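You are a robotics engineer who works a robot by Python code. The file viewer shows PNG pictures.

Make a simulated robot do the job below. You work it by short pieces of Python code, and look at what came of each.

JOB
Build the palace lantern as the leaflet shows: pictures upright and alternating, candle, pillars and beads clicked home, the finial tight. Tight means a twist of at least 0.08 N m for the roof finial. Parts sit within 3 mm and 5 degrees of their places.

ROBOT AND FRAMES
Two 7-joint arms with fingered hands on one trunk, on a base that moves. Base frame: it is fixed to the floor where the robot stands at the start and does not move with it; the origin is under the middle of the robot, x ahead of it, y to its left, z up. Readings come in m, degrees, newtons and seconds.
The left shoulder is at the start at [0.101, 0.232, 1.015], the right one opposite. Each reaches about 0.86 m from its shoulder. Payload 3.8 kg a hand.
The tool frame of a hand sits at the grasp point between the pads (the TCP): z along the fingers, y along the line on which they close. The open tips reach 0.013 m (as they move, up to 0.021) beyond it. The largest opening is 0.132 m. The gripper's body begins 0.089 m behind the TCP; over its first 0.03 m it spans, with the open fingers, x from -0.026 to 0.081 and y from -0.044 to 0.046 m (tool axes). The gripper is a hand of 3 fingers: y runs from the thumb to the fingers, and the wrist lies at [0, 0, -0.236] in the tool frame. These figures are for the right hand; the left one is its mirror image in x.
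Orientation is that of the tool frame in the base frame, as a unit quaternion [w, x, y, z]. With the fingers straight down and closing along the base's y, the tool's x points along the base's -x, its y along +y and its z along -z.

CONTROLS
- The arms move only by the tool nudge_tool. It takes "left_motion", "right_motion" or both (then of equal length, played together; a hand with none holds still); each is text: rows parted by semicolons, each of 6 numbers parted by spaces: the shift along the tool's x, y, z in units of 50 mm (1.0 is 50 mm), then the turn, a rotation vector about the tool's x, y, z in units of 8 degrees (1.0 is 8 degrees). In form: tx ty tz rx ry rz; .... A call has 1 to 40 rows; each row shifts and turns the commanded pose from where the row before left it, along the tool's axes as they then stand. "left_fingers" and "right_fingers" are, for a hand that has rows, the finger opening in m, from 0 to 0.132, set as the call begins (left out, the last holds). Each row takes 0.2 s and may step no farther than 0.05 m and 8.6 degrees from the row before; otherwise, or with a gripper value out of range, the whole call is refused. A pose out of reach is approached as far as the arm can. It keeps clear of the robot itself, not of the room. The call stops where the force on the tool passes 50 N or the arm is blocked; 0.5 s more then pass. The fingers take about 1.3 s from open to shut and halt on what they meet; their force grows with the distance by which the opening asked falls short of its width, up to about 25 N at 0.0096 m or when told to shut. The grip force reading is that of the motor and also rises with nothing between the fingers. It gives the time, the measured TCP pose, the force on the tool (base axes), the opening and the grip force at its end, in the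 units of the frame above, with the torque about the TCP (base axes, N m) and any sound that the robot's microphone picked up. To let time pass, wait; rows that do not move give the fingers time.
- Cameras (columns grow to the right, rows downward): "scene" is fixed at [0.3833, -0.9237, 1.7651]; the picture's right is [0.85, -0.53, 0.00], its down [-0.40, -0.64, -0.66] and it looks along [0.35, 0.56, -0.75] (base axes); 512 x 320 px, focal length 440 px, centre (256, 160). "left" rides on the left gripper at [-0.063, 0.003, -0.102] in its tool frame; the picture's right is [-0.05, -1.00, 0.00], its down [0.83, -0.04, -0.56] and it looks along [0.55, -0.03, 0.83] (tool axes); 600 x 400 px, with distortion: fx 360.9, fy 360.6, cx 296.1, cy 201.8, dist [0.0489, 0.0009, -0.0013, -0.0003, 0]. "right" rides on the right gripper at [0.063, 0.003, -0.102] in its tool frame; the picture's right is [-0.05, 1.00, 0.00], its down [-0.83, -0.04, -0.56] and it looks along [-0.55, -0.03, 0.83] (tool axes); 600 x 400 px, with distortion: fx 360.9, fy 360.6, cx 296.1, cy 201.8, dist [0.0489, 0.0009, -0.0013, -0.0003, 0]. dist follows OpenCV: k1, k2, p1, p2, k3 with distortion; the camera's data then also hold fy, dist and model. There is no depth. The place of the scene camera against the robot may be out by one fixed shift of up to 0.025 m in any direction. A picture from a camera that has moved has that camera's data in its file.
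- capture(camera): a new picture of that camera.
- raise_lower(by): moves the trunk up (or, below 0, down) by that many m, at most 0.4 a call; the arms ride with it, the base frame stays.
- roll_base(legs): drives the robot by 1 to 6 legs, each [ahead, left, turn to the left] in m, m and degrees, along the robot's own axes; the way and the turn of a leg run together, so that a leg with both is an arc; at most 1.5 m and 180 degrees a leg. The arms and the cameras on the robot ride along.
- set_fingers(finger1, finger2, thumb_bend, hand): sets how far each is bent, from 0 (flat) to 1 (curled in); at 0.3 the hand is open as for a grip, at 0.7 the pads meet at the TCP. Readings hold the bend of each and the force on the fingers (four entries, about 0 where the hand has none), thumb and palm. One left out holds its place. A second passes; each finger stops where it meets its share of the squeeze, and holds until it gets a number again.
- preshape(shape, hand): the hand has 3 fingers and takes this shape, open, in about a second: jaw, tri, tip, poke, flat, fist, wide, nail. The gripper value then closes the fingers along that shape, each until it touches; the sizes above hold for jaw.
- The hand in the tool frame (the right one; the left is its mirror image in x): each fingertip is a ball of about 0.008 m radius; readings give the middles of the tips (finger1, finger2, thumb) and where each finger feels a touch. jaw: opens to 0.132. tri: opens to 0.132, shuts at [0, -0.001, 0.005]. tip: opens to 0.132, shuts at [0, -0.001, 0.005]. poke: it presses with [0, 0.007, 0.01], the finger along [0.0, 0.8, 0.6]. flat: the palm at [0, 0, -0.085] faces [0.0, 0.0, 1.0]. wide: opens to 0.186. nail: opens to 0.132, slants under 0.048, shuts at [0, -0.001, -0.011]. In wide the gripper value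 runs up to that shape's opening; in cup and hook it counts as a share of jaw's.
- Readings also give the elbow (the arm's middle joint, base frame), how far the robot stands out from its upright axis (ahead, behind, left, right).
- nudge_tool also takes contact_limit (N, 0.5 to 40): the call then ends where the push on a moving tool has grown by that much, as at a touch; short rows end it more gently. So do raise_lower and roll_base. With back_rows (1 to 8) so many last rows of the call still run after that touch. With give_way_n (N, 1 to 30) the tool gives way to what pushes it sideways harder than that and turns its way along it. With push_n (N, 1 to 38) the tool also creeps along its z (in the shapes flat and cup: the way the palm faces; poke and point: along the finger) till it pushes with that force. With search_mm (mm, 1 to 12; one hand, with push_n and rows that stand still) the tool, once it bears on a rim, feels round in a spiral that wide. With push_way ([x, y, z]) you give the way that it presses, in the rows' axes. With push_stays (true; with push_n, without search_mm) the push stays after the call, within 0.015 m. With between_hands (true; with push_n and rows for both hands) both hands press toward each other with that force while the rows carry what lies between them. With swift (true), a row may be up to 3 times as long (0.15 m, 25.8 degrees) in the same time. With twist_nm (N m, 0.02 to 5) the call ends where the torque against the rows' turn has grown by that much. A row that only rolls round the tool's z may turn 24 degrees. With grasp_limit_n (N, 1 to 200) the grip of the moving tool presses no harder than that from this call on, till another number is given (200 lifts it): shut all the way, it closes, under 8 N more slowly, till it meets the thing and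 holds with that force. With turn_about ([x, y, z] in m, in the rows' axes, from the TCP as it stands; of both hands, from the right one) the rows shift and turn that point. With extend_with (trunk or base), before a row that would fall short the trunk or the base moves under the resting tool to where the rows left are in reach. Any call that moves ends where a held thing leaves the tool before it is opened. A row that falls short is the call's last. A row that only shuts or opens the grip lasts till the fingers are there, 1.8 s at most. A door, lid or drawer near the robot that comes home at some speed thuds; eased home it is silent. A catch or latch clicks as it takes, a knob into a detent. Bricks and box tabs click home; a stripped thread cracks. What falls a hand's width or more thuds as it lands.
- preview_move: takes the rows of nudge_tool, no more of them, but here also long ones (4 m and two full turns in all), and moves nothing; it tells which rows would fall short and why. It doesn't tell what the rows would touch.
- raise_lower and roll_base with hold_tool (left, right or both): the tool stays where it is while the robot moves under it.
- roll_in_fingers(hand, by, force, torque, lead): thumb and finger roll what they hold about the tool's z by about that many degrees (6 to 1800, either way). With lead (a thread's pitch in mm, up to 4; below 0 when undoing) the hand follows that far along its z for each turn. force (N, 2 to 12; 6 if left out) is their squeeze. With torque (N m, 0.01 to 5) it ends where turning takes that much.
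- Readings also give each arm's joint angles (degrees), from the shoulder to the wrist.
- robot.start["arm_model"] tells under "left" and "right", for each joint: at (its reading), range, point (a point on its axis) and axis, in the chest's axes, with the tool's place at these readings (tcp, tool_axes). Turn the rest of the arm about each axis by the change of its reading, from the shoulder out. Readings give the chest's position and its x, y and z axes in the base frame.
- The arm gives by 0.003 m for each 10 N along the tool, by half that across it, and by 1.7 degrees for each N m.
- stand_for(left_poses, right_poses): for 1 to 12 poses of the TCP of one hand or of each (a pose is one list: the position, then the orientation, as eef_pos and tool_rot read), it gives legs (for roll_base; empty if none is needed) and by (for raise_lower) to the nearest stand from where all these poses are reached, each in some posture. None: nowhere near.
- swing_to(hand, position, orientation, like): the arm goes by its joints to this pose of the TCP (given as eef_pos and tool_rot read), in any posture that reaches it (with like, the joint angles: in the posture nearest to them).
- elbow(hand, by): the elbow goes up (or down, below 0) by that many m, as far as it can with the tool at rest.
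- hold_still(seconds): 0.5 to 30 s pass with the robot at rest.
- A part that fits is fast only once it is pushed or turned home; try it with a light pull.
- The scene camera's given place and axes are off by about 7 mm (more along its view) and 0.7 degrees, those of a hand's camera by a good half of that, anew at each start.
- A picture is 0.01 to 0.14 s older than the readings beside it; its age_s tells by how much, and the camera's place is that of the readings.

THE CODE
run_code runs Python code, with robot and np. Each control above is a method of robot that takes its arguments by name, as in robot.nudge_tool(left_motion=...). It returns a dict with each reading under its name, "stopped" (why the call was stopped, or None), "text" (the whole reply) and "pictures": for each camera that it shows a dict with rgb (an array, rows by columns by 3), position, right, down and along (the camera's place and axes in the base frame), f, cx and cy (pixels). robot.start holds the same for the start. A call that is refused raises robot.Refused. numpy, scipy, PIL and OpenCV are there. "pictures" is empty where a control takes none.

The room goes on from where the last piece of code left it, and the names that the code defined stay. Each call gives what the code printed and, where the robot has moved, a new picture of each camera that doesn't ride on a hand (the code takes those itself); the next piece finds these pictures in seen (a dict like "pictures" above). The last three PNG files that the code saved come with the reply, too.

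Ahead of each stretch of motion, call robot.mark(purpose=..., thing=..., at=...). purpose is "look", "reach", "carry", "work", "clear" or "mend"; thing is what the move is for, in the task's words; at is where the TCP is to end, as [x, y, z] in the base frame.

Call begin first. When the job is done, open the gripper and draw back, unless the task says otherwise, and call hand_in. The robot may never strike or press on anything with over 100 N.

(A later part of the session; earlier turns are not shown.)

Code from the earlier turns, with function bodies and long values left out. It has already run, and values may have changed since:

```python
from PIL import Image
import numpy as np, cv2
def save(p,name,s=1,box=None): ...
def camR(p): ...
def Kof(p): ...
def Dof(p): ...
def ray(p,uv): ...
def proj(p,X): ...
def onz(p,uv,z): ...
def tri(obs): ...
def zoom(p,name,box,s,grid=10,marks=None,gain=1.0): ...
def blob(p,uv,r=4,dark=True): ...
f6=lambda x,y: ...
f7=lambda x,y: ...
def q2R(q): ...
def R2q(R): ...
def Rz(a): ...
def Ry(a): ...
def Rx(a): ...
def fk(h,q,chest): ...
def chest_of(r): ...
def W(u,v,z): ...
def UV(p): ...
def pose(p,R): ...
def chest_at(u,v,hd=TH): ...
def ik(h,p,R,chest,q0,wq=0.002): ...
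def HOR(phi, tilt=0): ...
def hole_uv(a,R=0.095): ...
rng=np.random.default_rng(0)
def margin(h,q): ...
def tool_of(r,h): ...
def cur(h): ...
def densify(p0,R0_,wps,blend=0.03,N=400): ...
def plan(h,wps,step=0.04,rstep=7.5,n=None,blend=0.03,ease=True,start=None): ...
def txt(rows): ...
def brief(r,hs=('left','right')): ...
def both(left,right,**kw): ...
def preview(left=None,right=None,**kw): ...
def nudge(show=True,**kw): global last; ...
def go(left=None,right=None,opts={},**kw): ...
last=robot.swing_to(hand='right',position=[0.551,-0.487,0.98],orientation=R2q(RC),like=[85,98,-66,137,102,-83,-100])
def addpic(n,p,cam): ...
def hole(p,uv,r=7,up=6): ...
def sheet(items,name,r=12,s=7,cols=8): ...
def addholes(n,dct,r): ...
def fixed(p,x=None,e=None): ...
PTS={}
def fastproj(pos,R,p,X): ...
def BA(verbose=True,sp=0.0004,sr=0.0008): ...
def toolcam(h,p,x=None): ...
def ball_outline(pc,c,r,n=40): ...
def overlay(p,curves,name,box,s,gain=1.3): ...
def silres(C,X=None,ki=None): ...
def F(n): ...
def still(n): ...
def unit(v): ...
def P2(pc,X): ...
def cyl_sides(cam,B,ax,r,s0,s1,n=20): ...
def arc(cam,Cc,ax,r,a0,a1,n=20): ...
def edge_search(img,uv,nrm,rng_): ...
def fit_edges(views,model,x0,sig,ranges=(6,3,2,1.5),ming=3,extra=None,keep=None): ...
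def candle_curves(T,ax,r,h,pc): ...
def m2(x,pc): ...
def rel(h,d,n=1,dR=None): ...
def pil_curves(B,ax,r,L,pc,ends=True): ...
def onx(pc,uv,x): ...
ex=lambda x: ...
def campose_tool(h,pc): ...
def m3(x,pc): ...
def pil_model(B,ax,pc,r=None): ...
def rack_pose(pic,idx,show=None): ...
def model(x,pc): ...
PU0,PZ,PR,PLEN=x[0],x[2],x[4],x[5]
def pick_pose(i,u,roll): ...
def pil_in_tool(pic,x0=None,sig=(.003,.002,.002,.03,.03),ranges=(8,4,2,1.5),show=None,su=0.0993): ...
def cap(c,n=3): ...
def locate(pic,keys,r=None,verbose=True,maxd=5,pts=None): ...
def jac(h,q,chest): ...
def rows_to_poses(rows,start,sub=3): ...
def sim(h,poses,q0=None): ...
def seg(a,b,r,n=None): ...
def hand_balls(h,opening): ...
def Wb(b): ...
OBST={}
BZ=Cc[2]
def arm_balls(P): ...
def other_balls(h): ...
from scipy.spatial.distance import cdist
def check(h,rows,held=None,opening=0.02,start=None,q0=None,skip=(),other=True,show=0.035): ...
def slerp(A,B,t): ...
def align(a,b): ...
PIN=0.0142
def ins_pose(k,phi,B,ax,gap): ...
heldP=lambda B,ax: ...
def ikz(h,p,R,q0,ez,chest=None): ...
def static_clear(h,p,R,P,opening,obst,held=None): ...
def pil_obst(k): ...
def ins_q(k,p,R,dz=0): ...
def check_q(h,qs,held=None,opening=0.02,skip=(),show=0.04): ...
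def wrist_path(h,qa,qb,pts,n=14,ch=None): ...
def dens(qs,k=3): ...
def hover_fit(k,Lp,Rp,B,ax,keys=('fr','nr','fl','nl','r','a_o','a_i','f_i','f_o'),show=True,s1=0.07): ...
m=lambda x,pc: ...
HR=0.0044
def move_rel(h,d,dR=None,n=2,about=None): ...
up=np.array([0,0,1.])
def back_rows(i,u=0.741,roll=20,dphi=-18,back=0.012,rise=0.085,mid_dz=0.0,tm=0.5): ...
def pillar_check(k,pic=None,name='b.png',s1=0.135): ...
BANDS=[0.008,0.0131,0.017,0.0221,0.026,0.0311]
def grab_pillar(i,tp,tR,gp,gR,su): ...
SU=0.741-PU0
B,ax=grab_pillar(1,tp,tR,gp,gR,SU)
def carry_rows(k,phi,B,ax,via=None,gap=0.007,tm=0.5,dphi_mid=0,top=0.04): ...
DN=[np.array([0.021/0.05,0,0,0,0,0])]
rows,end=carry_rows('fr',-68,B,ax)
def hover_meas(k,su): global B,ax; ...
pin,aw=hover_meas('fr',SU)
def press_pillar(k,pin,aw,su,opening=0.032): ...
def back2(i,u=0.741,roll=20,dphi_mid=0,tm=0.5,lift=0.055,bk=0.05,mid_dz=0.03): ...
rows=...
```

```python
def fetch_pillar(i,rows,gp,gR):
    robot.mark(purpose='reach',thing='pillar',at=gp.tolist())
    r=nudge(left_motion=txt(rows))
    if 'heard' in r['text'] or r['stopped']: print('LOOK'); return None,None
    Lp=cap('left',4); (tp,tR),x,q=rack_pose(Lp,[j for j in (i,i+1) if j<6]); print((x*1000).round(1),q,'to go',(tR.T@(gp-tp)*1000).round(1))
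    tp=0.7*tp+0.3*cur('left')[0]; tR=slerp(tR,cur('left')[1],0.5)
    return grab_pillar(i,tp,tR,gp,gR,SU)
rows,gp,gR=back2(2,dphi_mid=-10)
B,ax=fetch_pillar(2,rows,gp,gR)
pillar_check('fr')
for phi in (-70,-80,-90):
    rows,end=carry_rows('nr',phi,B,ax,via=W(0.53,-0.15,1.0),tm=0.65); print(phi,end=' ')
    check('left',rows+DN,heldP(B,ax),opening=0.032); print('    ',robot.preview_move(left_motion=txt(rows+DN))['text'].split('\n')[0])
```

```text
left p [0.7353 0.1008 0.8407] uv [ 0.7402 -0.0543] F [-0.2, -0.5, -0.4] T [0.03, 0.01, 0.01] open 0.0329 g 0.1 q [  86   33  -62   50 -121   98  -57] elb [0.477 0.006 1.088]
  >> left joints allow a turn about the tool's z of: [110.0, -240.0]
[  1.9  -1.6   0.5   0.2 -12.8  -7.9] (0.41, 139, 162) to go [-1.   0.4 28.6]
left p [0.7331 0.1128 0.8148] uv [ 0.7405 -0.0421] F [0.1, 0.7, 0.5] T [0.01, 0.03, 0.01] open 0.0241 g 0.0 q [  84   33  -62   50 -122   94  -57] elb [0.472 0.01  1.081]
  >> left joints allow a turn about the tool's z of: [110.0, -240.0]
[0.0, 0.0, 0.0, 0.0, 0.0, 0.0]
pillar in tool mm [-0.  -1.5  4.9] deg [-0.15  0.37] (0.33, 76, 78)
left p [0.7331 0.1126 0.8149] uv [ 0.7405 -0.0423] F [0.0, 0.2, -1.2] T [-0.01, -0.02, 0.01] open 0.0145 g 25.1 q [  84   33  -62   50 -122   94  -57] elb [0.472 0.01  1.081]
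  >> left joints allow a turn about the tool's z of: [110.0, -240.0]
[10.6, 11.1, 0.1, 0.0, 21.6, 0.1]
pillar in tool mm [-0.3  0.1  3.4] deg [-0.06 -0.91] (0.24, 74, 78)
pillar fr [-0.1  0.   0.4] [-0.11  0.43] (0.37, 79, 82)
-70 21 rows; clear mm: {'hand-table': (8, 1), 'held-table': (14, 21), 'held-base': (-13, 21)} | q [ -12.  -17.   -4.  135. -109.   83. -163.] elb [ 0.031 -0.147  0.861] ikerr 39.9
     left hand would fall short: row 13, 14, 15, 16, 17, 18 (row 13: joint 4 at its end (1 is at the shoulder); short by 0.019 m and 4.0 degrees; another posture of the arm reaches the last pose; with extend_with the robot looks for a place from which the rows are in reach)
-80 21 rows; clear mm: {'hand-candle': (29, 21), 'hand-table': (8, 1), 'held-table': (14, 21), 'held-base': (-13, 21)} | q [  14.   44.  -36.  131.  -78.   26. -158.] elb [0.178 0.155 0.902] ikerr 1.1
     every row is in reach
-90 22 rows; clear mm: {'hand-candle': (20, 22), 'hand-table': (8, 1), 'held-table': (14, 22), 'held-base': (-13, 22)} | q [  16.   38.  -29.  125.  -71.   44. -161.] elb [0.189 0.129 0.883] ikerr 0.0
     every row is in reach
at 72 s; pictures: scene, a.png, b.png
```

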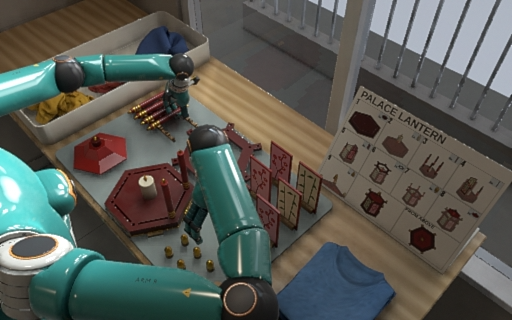

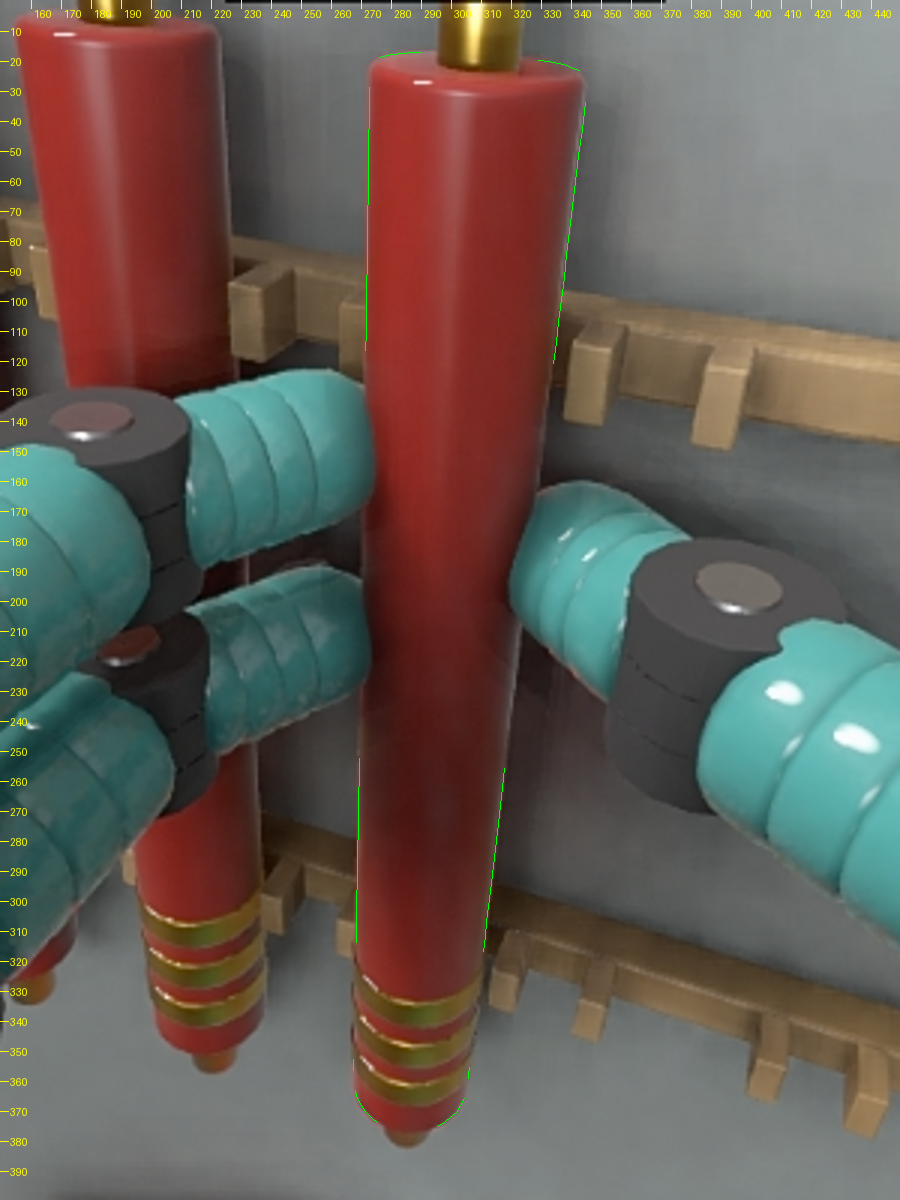

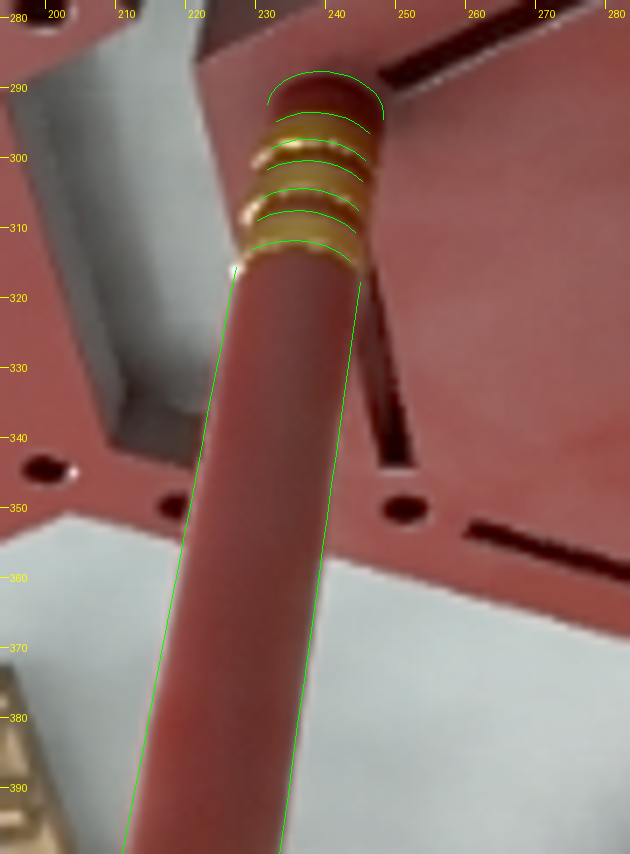

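```python
def score(h,rows,held=None,opening=0.032):
    poses=rows_to_poses(rows,cur(h),sub=2); S=sim(h,poses); Q=np.array([last[h+'_joint angles']]+[s[0] for s in S]); hb=hand_balls(h,opening); ob=np.concatenate(list(OBST.values())); dmin=9
    for (p,R),(q,P,e) in zip(poses,S):
        parts=[np.c_[hb[:,:3]@R.T+p,hb[:,3]],arm_balls(P)]
        if held is not None: parts.append(np.c_[held[:,:3]@R.T+p,held[:,3]])
        b=np.concatenate(parts); dmin=min(dmin,(cdist(b[:,:3],ob[:,:3])-b[:,3:]-ob[:,3]).min())
    return dict(n=len(rows),dq=round(np.abs(np.diff(Q[::2],axis=0)).max()),mg=round(min(margin(h,q) for q in Q[1:])),mgend=round(margin(h,Q[-1])),clr=int(dmin*1000),ik=round(max(s[2] for s in S)*1000,1),ez=round(S[-1][1][3][2],2))
for phi in (-78,-84):
  for tm in (0.5,0.7):
    for dm in (0,-12):
      rows,end=carry_rows('nr',phi,B,ax,via=W(0.53,-0.17,1.0),tm=tm,dphi_mid=dm); print(phi,tm,dm,score('left',rows+DN,heldP(B,ax)))
```

```text
-78 0.5 0 {'n': 21, 'dq': 41, 'mg': 0, 'mgend': 13, 'clr': 30, 'ik': np.float64(36.8), 'ez': np.float64(0.84)}
-78 0.5 -12 {'n': 21, 'dq': 27, 'mg': 0, 'mgend': 13, 'clr': 30, 'ik': np.float64(16.8), 'ez': np.float64(0.83)}
-78 0.7 0 {'n': 21, 'dq': 18, 'mg': 0, 'mgend': 11, 'clr': 30, 'ik': np.float64(0.6), 'ez': np.float64(1.0)}
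-78 0.7 -12 {'n': 22, 'dq': 16, 'mg': 2, 'mgend': 12, 'clr': 29, 'ik': np.float64(0.0), 'ez': np.float64(0.91)}
-84 0.5 0 {'n': 22, 'dq': 31, 'mg': 0, 'mgend': 16, 'clr': 25, 'ik': np.float64(17.9), 'ez': np.float64(0.83)}
-84 0.5 -12 {'n': 22, 'dq': 25, 'mg': 0, 'mgend': 9, 'clr': 25, 'ik': np.float64(0.0), 'ez': np.float64(0.91)}
-84 0.7 0 {'n': 22, 'dq': 16, 'mg': 3, 'mgend': 11, 'clr': 25, 'ik': np.float64(0.0), 'ez': np.float64(0.9)}
-84 0.7 -12 {'n': 22, 'dq': 13, 'mg': 6, 'mgend': 13, 'clr': 25, 'ik': np.float64(0.0), 'ez': np.float64(0.89)}
at 72 s; pictures: none, as the robot has not moved
```

```python
rows,end=carry_rows('nr',-84,B,ax,via=W(0.53,-0.17,1.0),tm=0.7,dphi_mid=-12)
pv=robot.preview_move(left_motion=txt(rows+DN))['text'].split('\n')[0]; print(pv); assert pv.startswith('every')
robot.mark(purpose='carry',thing='pillar',at=(end[0]-[0,0,0.021]).tolist())
nudge(left_motion=txt(rows))
pin,aw=hover_meas('nr',SU)
```

```text
every row is in reach
left p [ 0.4584 -0.2253  0.9372] uv [ 0.4015 -0.3157] F [0.5, -0.2, 0.4] T [0.01, 0.0, -0.02] open 0.0146 g 24.9 q [  15   41  -31  131  -78   34 -154] elb [0.186 0.144 0.893]
  >> left joints allow a turn about the tool's z of: [20.0, -360.0]
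pillar in tool mm [-0.1  0.3  3.9] deg [-0.01 -0.56] (0.18, 75, 78)
fit [ 0.4 -0.4 -0.8] (0.18, 69, 72) pin-hole mm [ 1.9 -1.2  5. ] tilt deg [0.09 0.03]
at 76 s; pictures: scene, a.png
```

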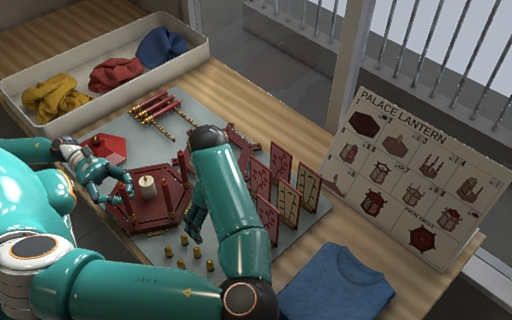

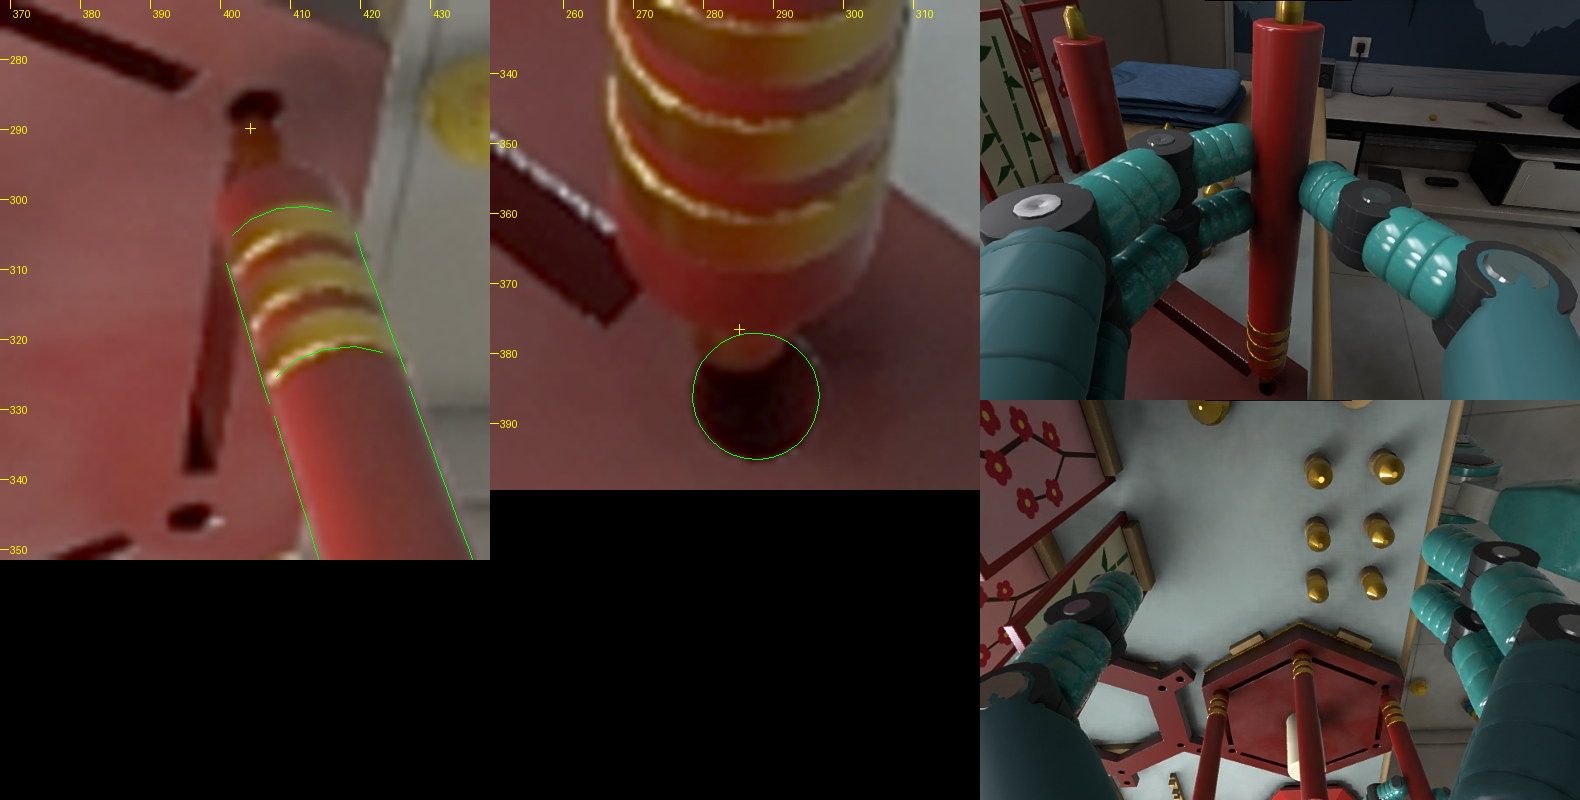

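```python
ok=press_pillar('nr',pin,aw,SU)
if ok:
  for tm in (0.25,0.4):
    for dm in (0,-12):
      rows,gp,gR=back2(3,dphi_mid=dm,tm=tm,bk=0.04,lift=0.065,mid_dz=0.05); print(tm,dm,score('left',rows))
```

```text
STOPPED stopped in row 3 (left hand): it sank and bears again, or is held from two sides; the commanded pose is now the measured one
left p [ 0.4567 -0.2236  0.9177] uv [ 0.4002 -0.3137] F [0.4, 0.8, 2.2] T [-0.01, 0.06, 0.01] open 0.0144 g 24.5 q [  12   39  -30  128  -73   37 -163] elb [0.169 0.135 0.883]
  >> left joints allow a turn about the tool's z of: [10.0, -360.0] | the left tool went since the first touch: [-0.0008, 0.0017, -0.0009] | heard: snap | stopped in row 3 (left hand): it sank and bears again, or is held from two sides; the commanded pose is now the measured one
pillar in tool mm [-0.3  0.2  3.6] deg [ 0.2  -0.38] (0.18, 74, 75)
foot mm [1.7 0.1 0.6] tilt [-0.27  0.96]
left p [ 0.4565 -0.2234  0.9162] uv [ 0.4001 -0.3134] F [-0.4, -0.9, 0.5] T [-0.02, 0.01, -0.02] open 0.0324 g 0.0 q [  12   39  -30  128  -73   37 -163] elb [0.169 0.135 0.883]
  >> left joints allow a turn about the tool's z of: [10.0, -360.0]
0.25 0 {'n': 23, 'dq': 48, 'mg': 0, 'mgend': 11, 'clr': 6, 'ik': np.float64(9.4), 'ez': np.float64(1.05)}
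0.25 -12 {'n': 24, 'dq': 42, 'mg': 0, 'mgend': 14, 'clr': 6, 'ik': np.float64(6.8), 'ez': np.float64(1.07)}
0.4 0 {'n': 21, 'dq': 52, 'mg': 0, 'mgend': 11, 'clr': 6, 'ik': np.float64(11.2), 'ez': np.float64(1.05)}
0.4 -12 {'n': 22, 'dq': 50, 'mg': 0, 'mgend': 11, 'clr': 6, 'ik': np.float64(10.0), 'ez': np.float64(1.05)}
at 81 s; pictures: scene
```

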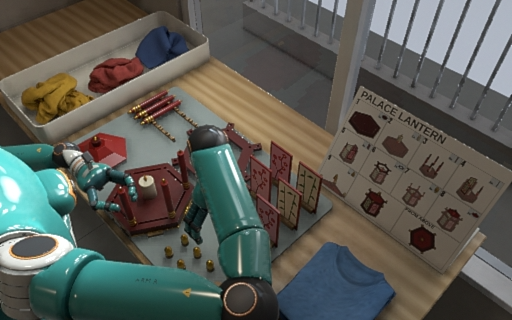

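```python
def cost(s,clr=5): return s['n']+0.35*max(s['dq']-12,0)+2*max(5-s['mg'],0)+1.5*max(clr-s['clr'],0)+2*s['ik']+0.5*max(10-s['mgend'],0)
def search(gen,x0,sd,h='left',held=None,N=40,clr=5,tail=[],opening=0.032):
    best=None; x0=np.array(x0,float); sd=np.array(sd,float)
    for it in range(N):
        x=x0 if best is None else best[1]+rng.normal(size=len(x0))*sd*(1 if it<N/2 else 0.5)
        out=gen(x); s=score(h,out[0]+tail,held,opening); c=cost(s,clr)
        if best is None or c<best[0]: best=(c,x,s,out)
    print(best[1].round(3),best[2]); return best[3]
def back3(i,x,u=0.741,roll=20):
    p,R=cur('left'); gp,gR=pick_pose(i,u,roll); pre=gp-gR[:,2]*0.03
    w0=p-R[:,2]*0.02+[0,0,0.012]; w1=p-R[:,2]*0.035+W(x[5],0,0.03); w3=gp-gR[:,2]*0.075
    return plan('left',[(w0,R),(w1,Rz(x[6])@R),(W(*x[:3]),Rz(x[4])@slerp(R,gR,x[3])),(w3,gR),(pre,gR)],blend=0.02),gp,gR
rows,gp,gR=search(lambda x:back3(3,x),[0.50,-0.19,0.985,0.2,-10,0.005,-3],[0.02,0.02,0.015,0.08,6,0.004,3])
check('left',rows,opening=0.032); print(robot.preview_move(left_motion=txt(rows+[np.array([0,0,0.6,0,0,0])]))['text'].split('\n')[0])
```

```text
[ 0.513 -0.19   0.993  0.256 -6.55   0.    -1.157] {'n': 21, 'dq': 15, 'mg': 9, 'mgend': 22, 'clr': 7, 'ik': np.float64(0.0), 'ez': np.float64(1.11)}
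21 rows; clear mm: {'hand-candle': (28, 1), 'hand-Pnr': (6, 1), 'hand-table': (27, 21)} | q [  88.   39.  -69.   52. -114.   93.  -58.] elb [0.475 0.031 1.106] ikerr 0.0
every row is in reach
at 81 s; pictures: scene
```

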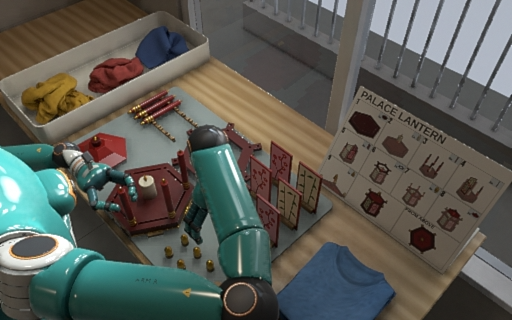

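```python
B,ax=fetch_pillar(3,rows,gp,gR)
pillar_check('nr')
if B is not None:
    gen=lambda x:carry_rows('fl',x[5],B,ax,via=W(*x[:3]),tm=x[3],dphi_mid=x[4],top=0.03)
    rows,end=search(gen,[0.65,-0.14,0.96,0.55,0,-38],[0.02,0.02,0.015,0.08,6,5],held=heldP(B,ax),clr=18,tail=DN)
    check('left',rows+DN,heldP(B,ax),opening=0.032); print(robot.preview_move(left_motion=txt(rows+DN))['text'].split('\n')[0])
```

```text
left p [0.7265 0.1392 0.8435] uv [ 0.7396 -0.0149] F [1.0, 0.3, -0.4] T [0.0, 0.01, 0.01] open 0.0327 g 0.0 q [  86   38  -63   53 -119   96  -59] elb [0.474 0.03  1.095]
  >> left joints allow a turn about the tool's z of: [110.0, -240.0]
[  1.3  -1.6   1.6  -1.8 -12.   -6.9] (0.4, 152, 170) to go [-0.3 -2.  29.5]
left p [0.7275 0.1454 0.8149] uv [ 0.7418 -0.009 ] F [-0.6, 0.5, 0.8] T [0.01, 0.01, 0.0] open 0.0233 g 0.1 q [  84   37  -64   50 -119   92  -60] elb [0.469 0.029 1.083]
  >> left joints allow a turn about the tool's z of: [110.0, -240.0]
[0.1, 0.1, 0.0, 0.1, 0.0, 0.1]
pillar in tool mm [1.5 0.7 3.8] deg [-0.06 -0.7 ] (0.22, 77, 78)
left p [0.7273 0.1456 0.8152] uv [ 0.7417 -0.0088] F [-0.7, 0.3, 0.3] T [0.02, -0.05, 0.02] open 0.0135 g 24.9 q [  84   37  -64   50 -120   92  -60] elb [0.469 0.029 1.083]
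  >> left joints allow a turn about the tool's z of: [110.0, -240.0]
[12.2, 11.4, 0.0, 0.0, 22.9, 0.0]
pillar in tool mm [1.5 0.9 3.4] deg [ 0.22 -1.17] (0.24, 76, 78)
pillar nr [ 0.6  0.1 -0.1] [-0.18 -0.17] (0.17, 75, 85)
[  0.592  -0.199   0.936   0.791 -13.472 -50.077] {'n': 19, 'dq': 13, 'mg': 11, 'mgend': 11, 'clr': 25, 'ik': np.float64(0.0), 'ez': np.float64(0.94)}
19 rows; clear mm: {'hand-roof': (25, 19), 'hand-table': (8, 1), 'arm-roof': (27, 19), 'held-table': (14, 19), 'held-base': (-13, 19)} | q [  20.   52.  -33.  123. -153.    3.  -73.] elb [0.216 0.184 0.936] ikerr 0.0
every row is in reach
at 88 s; pictures: scene, a.png, b.png
```

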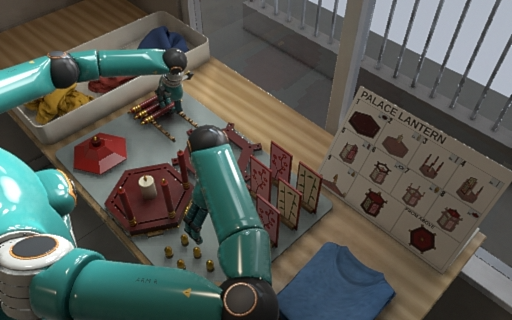

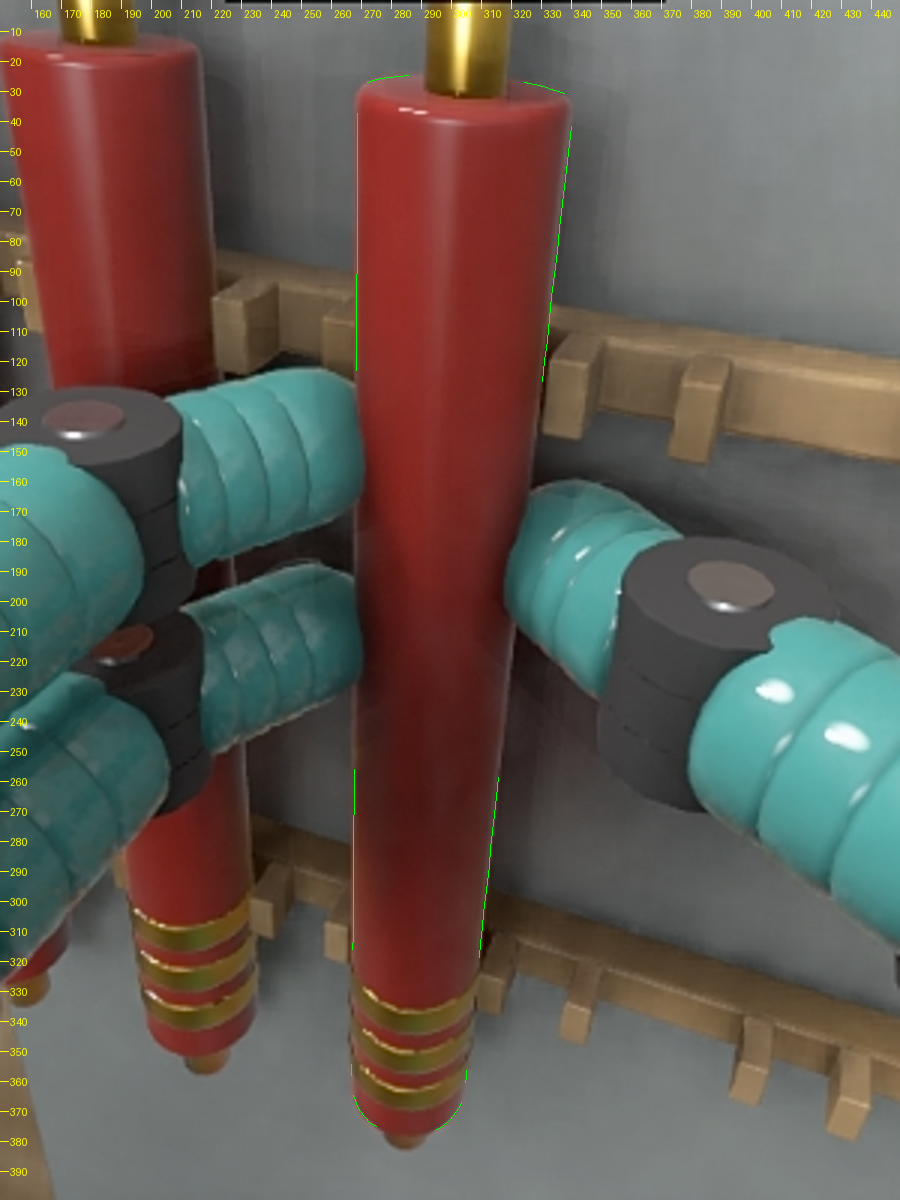

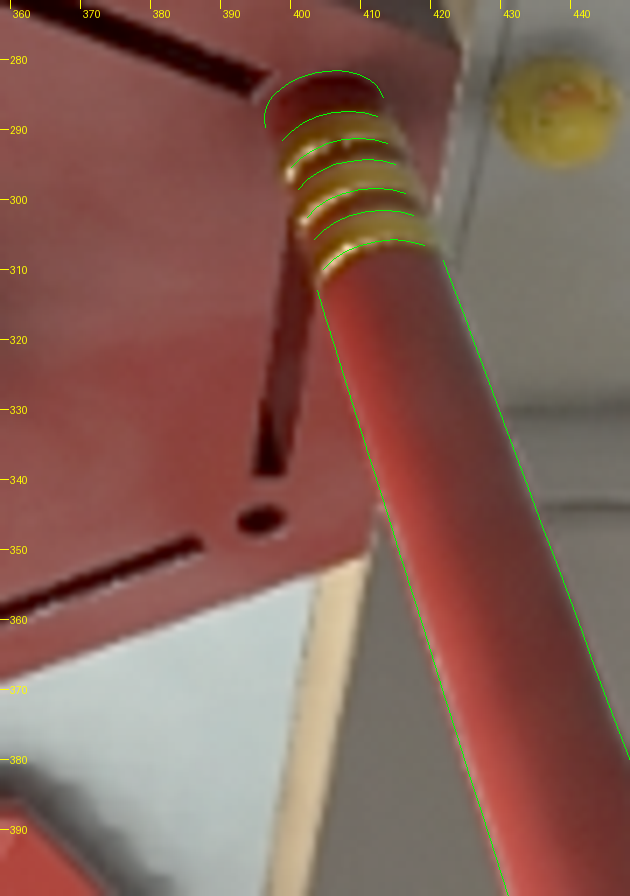

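```python
def low_point(h,rows,held):
    return [int(((held[:,:3]@R.T+p)[:,2].min()-BZ)*1000) for p,R in rows_to_poses(rows,cur(h),1)]
rows,end=gen([0.62,-0.17,0.97,0.72,-12,-48]); print(score('left',rows+DN,heldP(B,ax)),low_point('left',rows,heldP(B,ax)))
check('left',rows+DN,heldP(B,ax),opening=0.032); pv=robot.preview_move(left_motion=txt(rows+DN))['text'].split('\n')[0]; print(pv)
s=score('left',rows+DN,heldP(B,ax)); assert pv.startswith('every') and s['clr']>15 and s['dq']<25
robot.mark(purpose='carry',thing='pillar',at=(end[0]-[0,0,0.021]).tolist())
nudge(left_motion=txt(rows))
pin,aw=hover_meas('fl',SU)
```

```text
{'n': 19, 'dq': 13, 'mg': 8, 'mgend': 8, 'clr': 30, 'ik': np.float64(0.0), 'ez': np.float64(0.92)} [8, 37, 37, 37, 37, 37, 37, 37, 38, 39, 42, 45, 47, 44, 41, 40, 23, 10]
19 rows; clear mm: {'hand-roof': (30, 19), 'hand-table': (8, 1), 'arm-roof': (33, 19), 'held-table': (14, 19), 'held-base': (-13, 19)} | q [  18.   49.  -31.  124. -155.    6.  -73.] elb [0.205 0.174 0.923] ikerr 0.0
every row is in reach
left p [ 0.6032 -0.0917  0.9405] uv [ 0.571  -0.2151] F [1.0, 0.2, -1.3] T [0.01, 0.0, -0.02] open 0.0136 g 24.8 q [  18   50  -29  126 -150    8  -76] elb [0.205 0.177 0.928]
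  >> left joints allow a turn about the tool's z of: [110.0, -280.0]
pillar in tool mm [1.7 0.6 5.2] deg [0.3  0.12] (0.21, 71, 78)
fit [ 0.3 -0.1  0.1] (0.19, 49, 56) pin-hole mm [-0.5  0.2  7.1] tilt deg [ 0.91 -0.46]
at 92 s; pictures: scene, a.png
```

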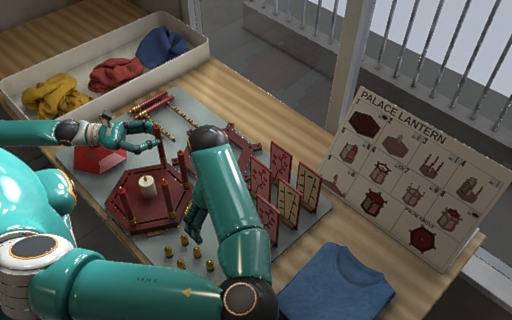

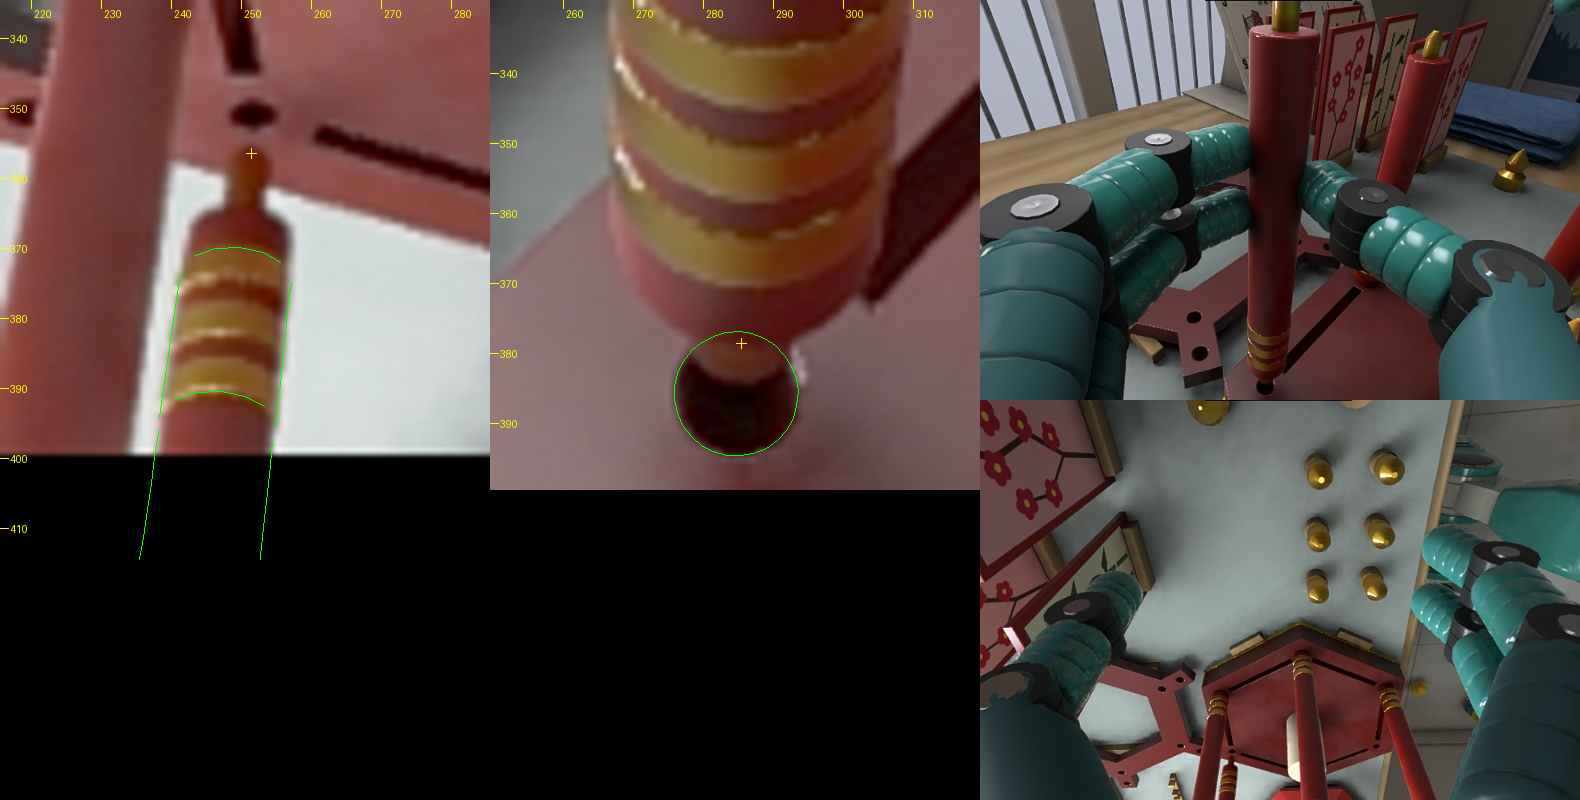

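```python
ok=press_pillar('fl',pin,unit(aw+up),SU)
if ok:
    rows,gp,gR=search(lambda x:back3(4,x),[0.61,-0.12,0.97,0.3,-10,0.0,-3],[0.02,0.02,0.01,0.08,6,0.002,3],clr=6)
    check('left',rows,opening=0.032); print(robot.preview_move(left_motion=txt(rows+[np.array([0,0,0.6,0,0,0])]))['text'].split('\n')[0])
```

```text
STOPPED stopped in row 3 (left hand): it sank and bears again, or is held from two sides; the commanded pose is now the measured one
left p [ 0.6017 -0.0908  0.9194] uv [ 0.5697 -0.2139] F [0.8, -0.9, 2.0] T [0.0, 0.02, 0.02] open 0.0138 g 25.8 q [  18   49  -31  123 -145    3  -84] elb [0.199 0.17  0.924]
  >> left joints allow a turn about the tool's z of: [100.0, -320.0] | the left tool went since the first touch: [-0.0004, -0.0002, -0.0008] | heard: snap | stopped in row 3 (left hand): it sank and bears again, or is held from two sides; the commanded pose is now the measured one
pillar in tool mm [ 0.8  0.4 -0.1] deg [ 0.07 -2.15] (0.42, 67, 77)
foot mm [-1.1 -1.2  1.6] tilt [-2.44  1.24]
left p [ 0.6009 -0.0921  0.9183] uv [ 0.5686 -0.215 ] F [0.3, 0.6, -0.4] T [-0.02, 0.01, 0.01] open 0.0324 g 0.0 q [  18   49  -31  122 -145    3  -84] elb [0.199 0.17  0.924]
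  >> left joints allow a turn about the tool's z of: [100.0, -320.0]
[  0.636  -0.139   0.989   0.45  -20.281  -0.     -1.972] {'n': 19, 'dq': 13, 'mg': 12, 'mgend': 20, 'clr': 6, 'ik': np.float64(0.0), 'ez': np.float64(1.09)}
19 rows; clear mm: {'hand-roof': (28, 1), 'hand-Pfl': (5, 1), 'hand-table': (27, 19), 'arm-roof': (33, 1)} | q [  83.   41.  -61.   53. -121.   95.  -63.] elb [0.465 0.05  1.092] ikerr 0.0
every row is in reach
at 96 s; pictures: scene
```

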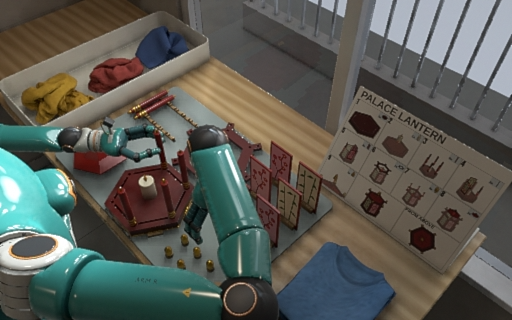

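```python
B,ax=fetch_pillar(4,rows,gp,gR)
pillar_check('fl',s1=0.06)
def search_carry(k,x0,clr=18):
    def gen(x):
        x=x.copy(); x[2]=max(x[2],0.965); return carry_rows(k,x[5],B,ax,via=W(*x[:3]),tm=x[3],dphi_mid=x[4],top=0.03)
    rows,end=search(gen,x0,[0.02,0.02,0.015,0.08,6,5],held=heldP(B,ax),clr=clr,tail=DN,N=50)
    check('left',rows+DN,heldP(B,ax),opening=0.032); print(low_point('left',rows,heldP(B,ax))); print(robot.preview_move(left_motion=txt(rows+DN))['text'].split('\n')[0])
    return rows,end
if B is not None: rows,end=search_carry('nl',[0.53,-0.14,0.99,0.75,-10,-80])
```

```text
left p [0.722  0.1695 0.8413] uv [0.7415 0.0157] F [0.7, -0.5, 0.7] T [0.01, -0.02, 0.0] open 0.0328 g 0.1 q [  83   40  -60   53 -121   95  -63] elb [0.465 0.051 1.09 ]
  >> left joints allow a turn about the tool's z of: [110.0, -250.0]
[ 0.2 -1.6  0.8 -0.5 -9.3 -5.9] (0.32, 146, 170) to go [ 1.2  1.5 29.3]
left p [0.7194 0.1853 0.8142] uv [0.7422 0.0317] F [-0.4, 0.3, -0.1] T [-0.05, 0.02, 0.0] open 0.0223 g 0.0 q [  82   40  -61   50 -121   92  -64] elb [0.461 0.049 1.078]
  >> left joints allow a turn about the tool's z of: [110.0, -250.0]
[0.0, 0.1, 0.0, 0.0, 0.1, 0.0]
pillar in tool mm [ 0.6 -1.8  5.8] deg [0.4  0.08] (0.3, 72, 78)
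left p [0.7194 0.185  0.8145] uv [0.7421 0.0314] F [0.7, -0.4, -0.3] T [-0.01, 0.01, 0.03] open 0.0142 g 24.3 q [  82   40  -61   50 -121   92  -64] elb [0.462 0.049 1.08 ]
  >> left joints allow a turn about the tool's z of: [110.0, -250.0]
[10.7, 10.5, 0.1, 0.0, 21.4, 0.1]
pillar in tool mm [ 0.4 -0.6  4.1] deg [ 0.23 -1.15] (0.24, 75, 78)
pillar fl [-0.1  0.   0.7] [-0.3   0.44] (0.19, 81, 83)
[  0.524  -0.153   0.989   0.75  -14.235 -77.867] {'n': 21, 'dq': 13, 'mg': 6, 'mgend': 6, 'clr': 42, 'ik': np.float64(0.0), 'ez': np.float64(0.89)}
21 rows; clear mm: {'hand-table': (7, 1), 'held-table': (14, 1), 'held-base': (-13, 21)} | q [  -5.   35.   -7.  130.  -69.   53. -166.] elb [0.077 0.132 0.892] ikerr 0.0
[8, 38, 40, 42, 44, 45, 47, 48, 49, 51, 53, 55, 58, 62, 65, 58, 49, 42, 24, 10]
every row is in reach
at 103 s; pictures: scene, a.png, b.png
```

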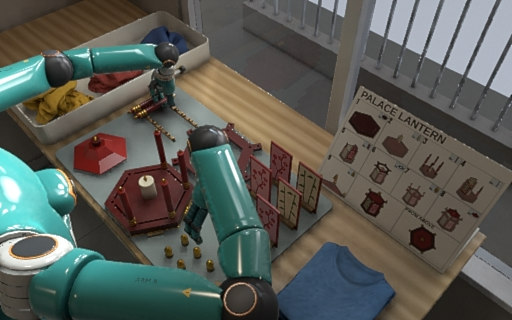

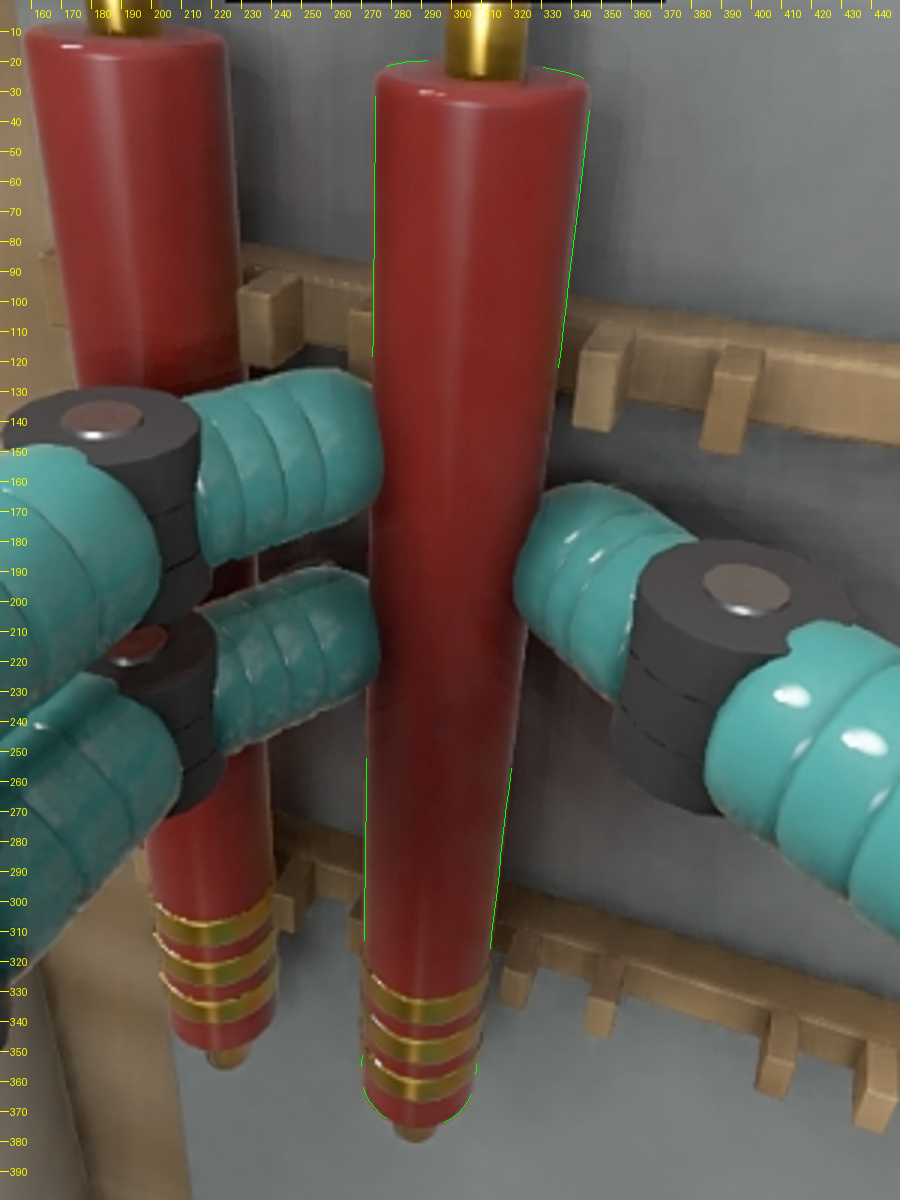

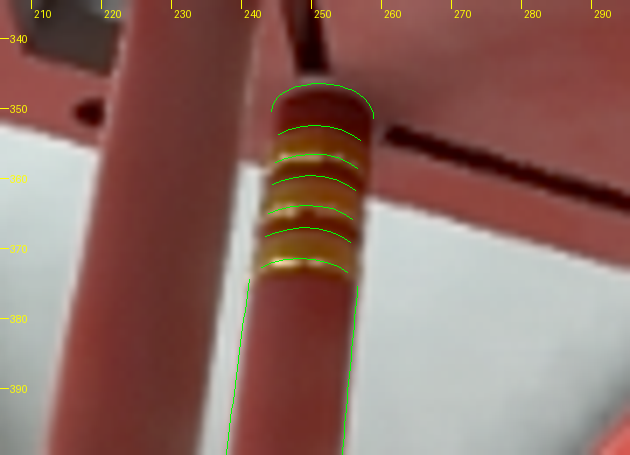

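```python
robot.mark(purpose='carry',thing='pillar',at=(end[0]-[0,0,0.021]).tolist())
nudge(left_motion=txt(rows))
pin,aw=hover_meas('nl',SU)
```

```text
left p [ 0.4351 -0.1269  0.9376] uv [ 0.3992 -0.2146] F [-0.4, -0.4, -0.6] T [0.0, 0.0, -0.01] open 0.0145 g 25.0 q [  -3   42   -9  134  -65   46 -165] elb [0.085 0.162 0.91 ]
  >> left joints allow a turn about the tool's z of: [10.0, -360.0]
pillar in tool mm [ 0.5 -0.6  3.8] deg [-0.08 -1.29] (0.2, 75, 78)
fit [ 0.5 -0.9 -0.3] (0.27, 56, 61) pin-hole mm [ 0.8 -1.5  5.4] tilt deg [-0.57 -0.06]
at 108 s; pictures: scene, a.png
```

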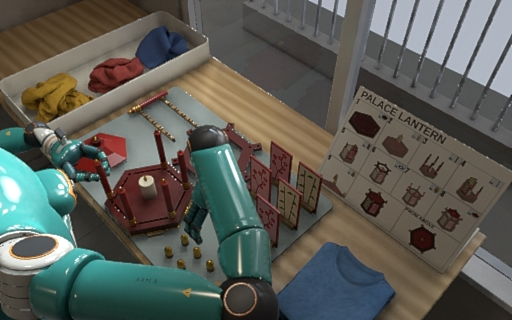

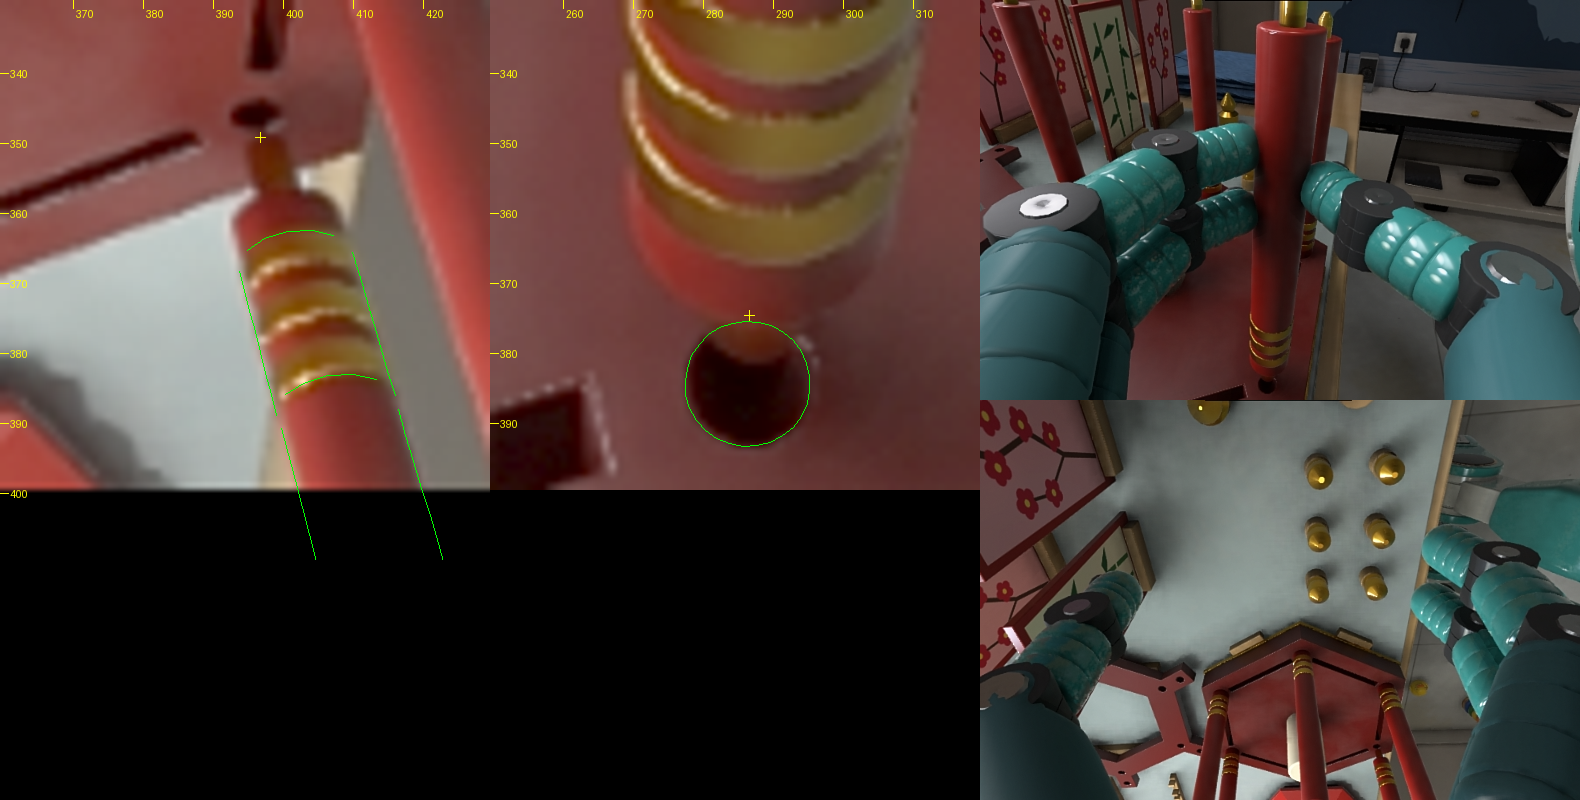

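```python
ok=press_pillar('nl',pin,unit(aw+up),SU)
if ok:
    rows,gp,gR=search(lambda x:back3(5,x,roll=22),[0.50,-0.12,0.99,0.25,-10,0.0,-2],[0.02,0.02,0.01,0.08,6,0.002,3],clr=6,N=50)
    check('left',rows+[np.array([0,0,0.6,0,0,0])],opening=0.032); print(robot.preview_move(left_motion=txt(rows+[np.array([0,0,0.6,0,0,0])]))['text'].split('\n')[0])
```

```text
STOPPED stopped in row 3 (left hand): it sank and bears again, or is held from two sides; the commanded pose is now the measured one
left p [ 0.4351 -0.1241  0.9186] uv [ 0.3998 -0.2119] F [-0.9, 2.2, 2.7] T [0.0, -0.02, -0.02] open 0.0143 g 24.6 q [  -4   40   -9  130  -63   49 -170] elb [0.08  0.15  0.902]
  >> left joints allow a turn about the tool's z of: [10.0, -360.0] | the left tool went since the first touch: [-0.0002, 0.0017, -0.0008] | heard: snap | stopped in row 3 (left hand): it sank and bears again, or is held from two sides; the commanded pose is now the measured one
pillar in tool mm [ 0.3 -0.7  3.6] deg [ 0.11 -1.14] (0.23, 72, 77)
foot mm [ 0.6 -0.2  1.6] tilt [-0.48  0.96]
left p [ 0.4351 -0.1248  0.9183] uv [ 0.3996 -0.2125] F [-0.4, 0.4, 0.3] T [0.0, 0.04, 0.0] open 0.0322 g 0.1 q [  -4   40  -10  130  -64   49 -170] elb [0.079 0.152 0.902]
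  >> left joints allow a turn about the tool's z of: [10.0, -360.0]
[  0.531  -0.083   1.008   0.226 -22.304  -0.     -1.678] {'n': 23, 'dq': 19, 'mg': 2, 'mgend': 36, 'clr': 8, 'ik': np.float64(0.0), 'ez': np.float64(1.16)}
24 rows; clear mm: {'hand-box': (20, 24), 'hand-Pnl': (6, 1), 'hand-table': (-1, 24)} | q [ 94.  45. -96.  49. -95.  78. -62.] elb [0.471 0.054 1.135] ikerr 0.0
every row is in reach
at 112 s; pictures: scene
```

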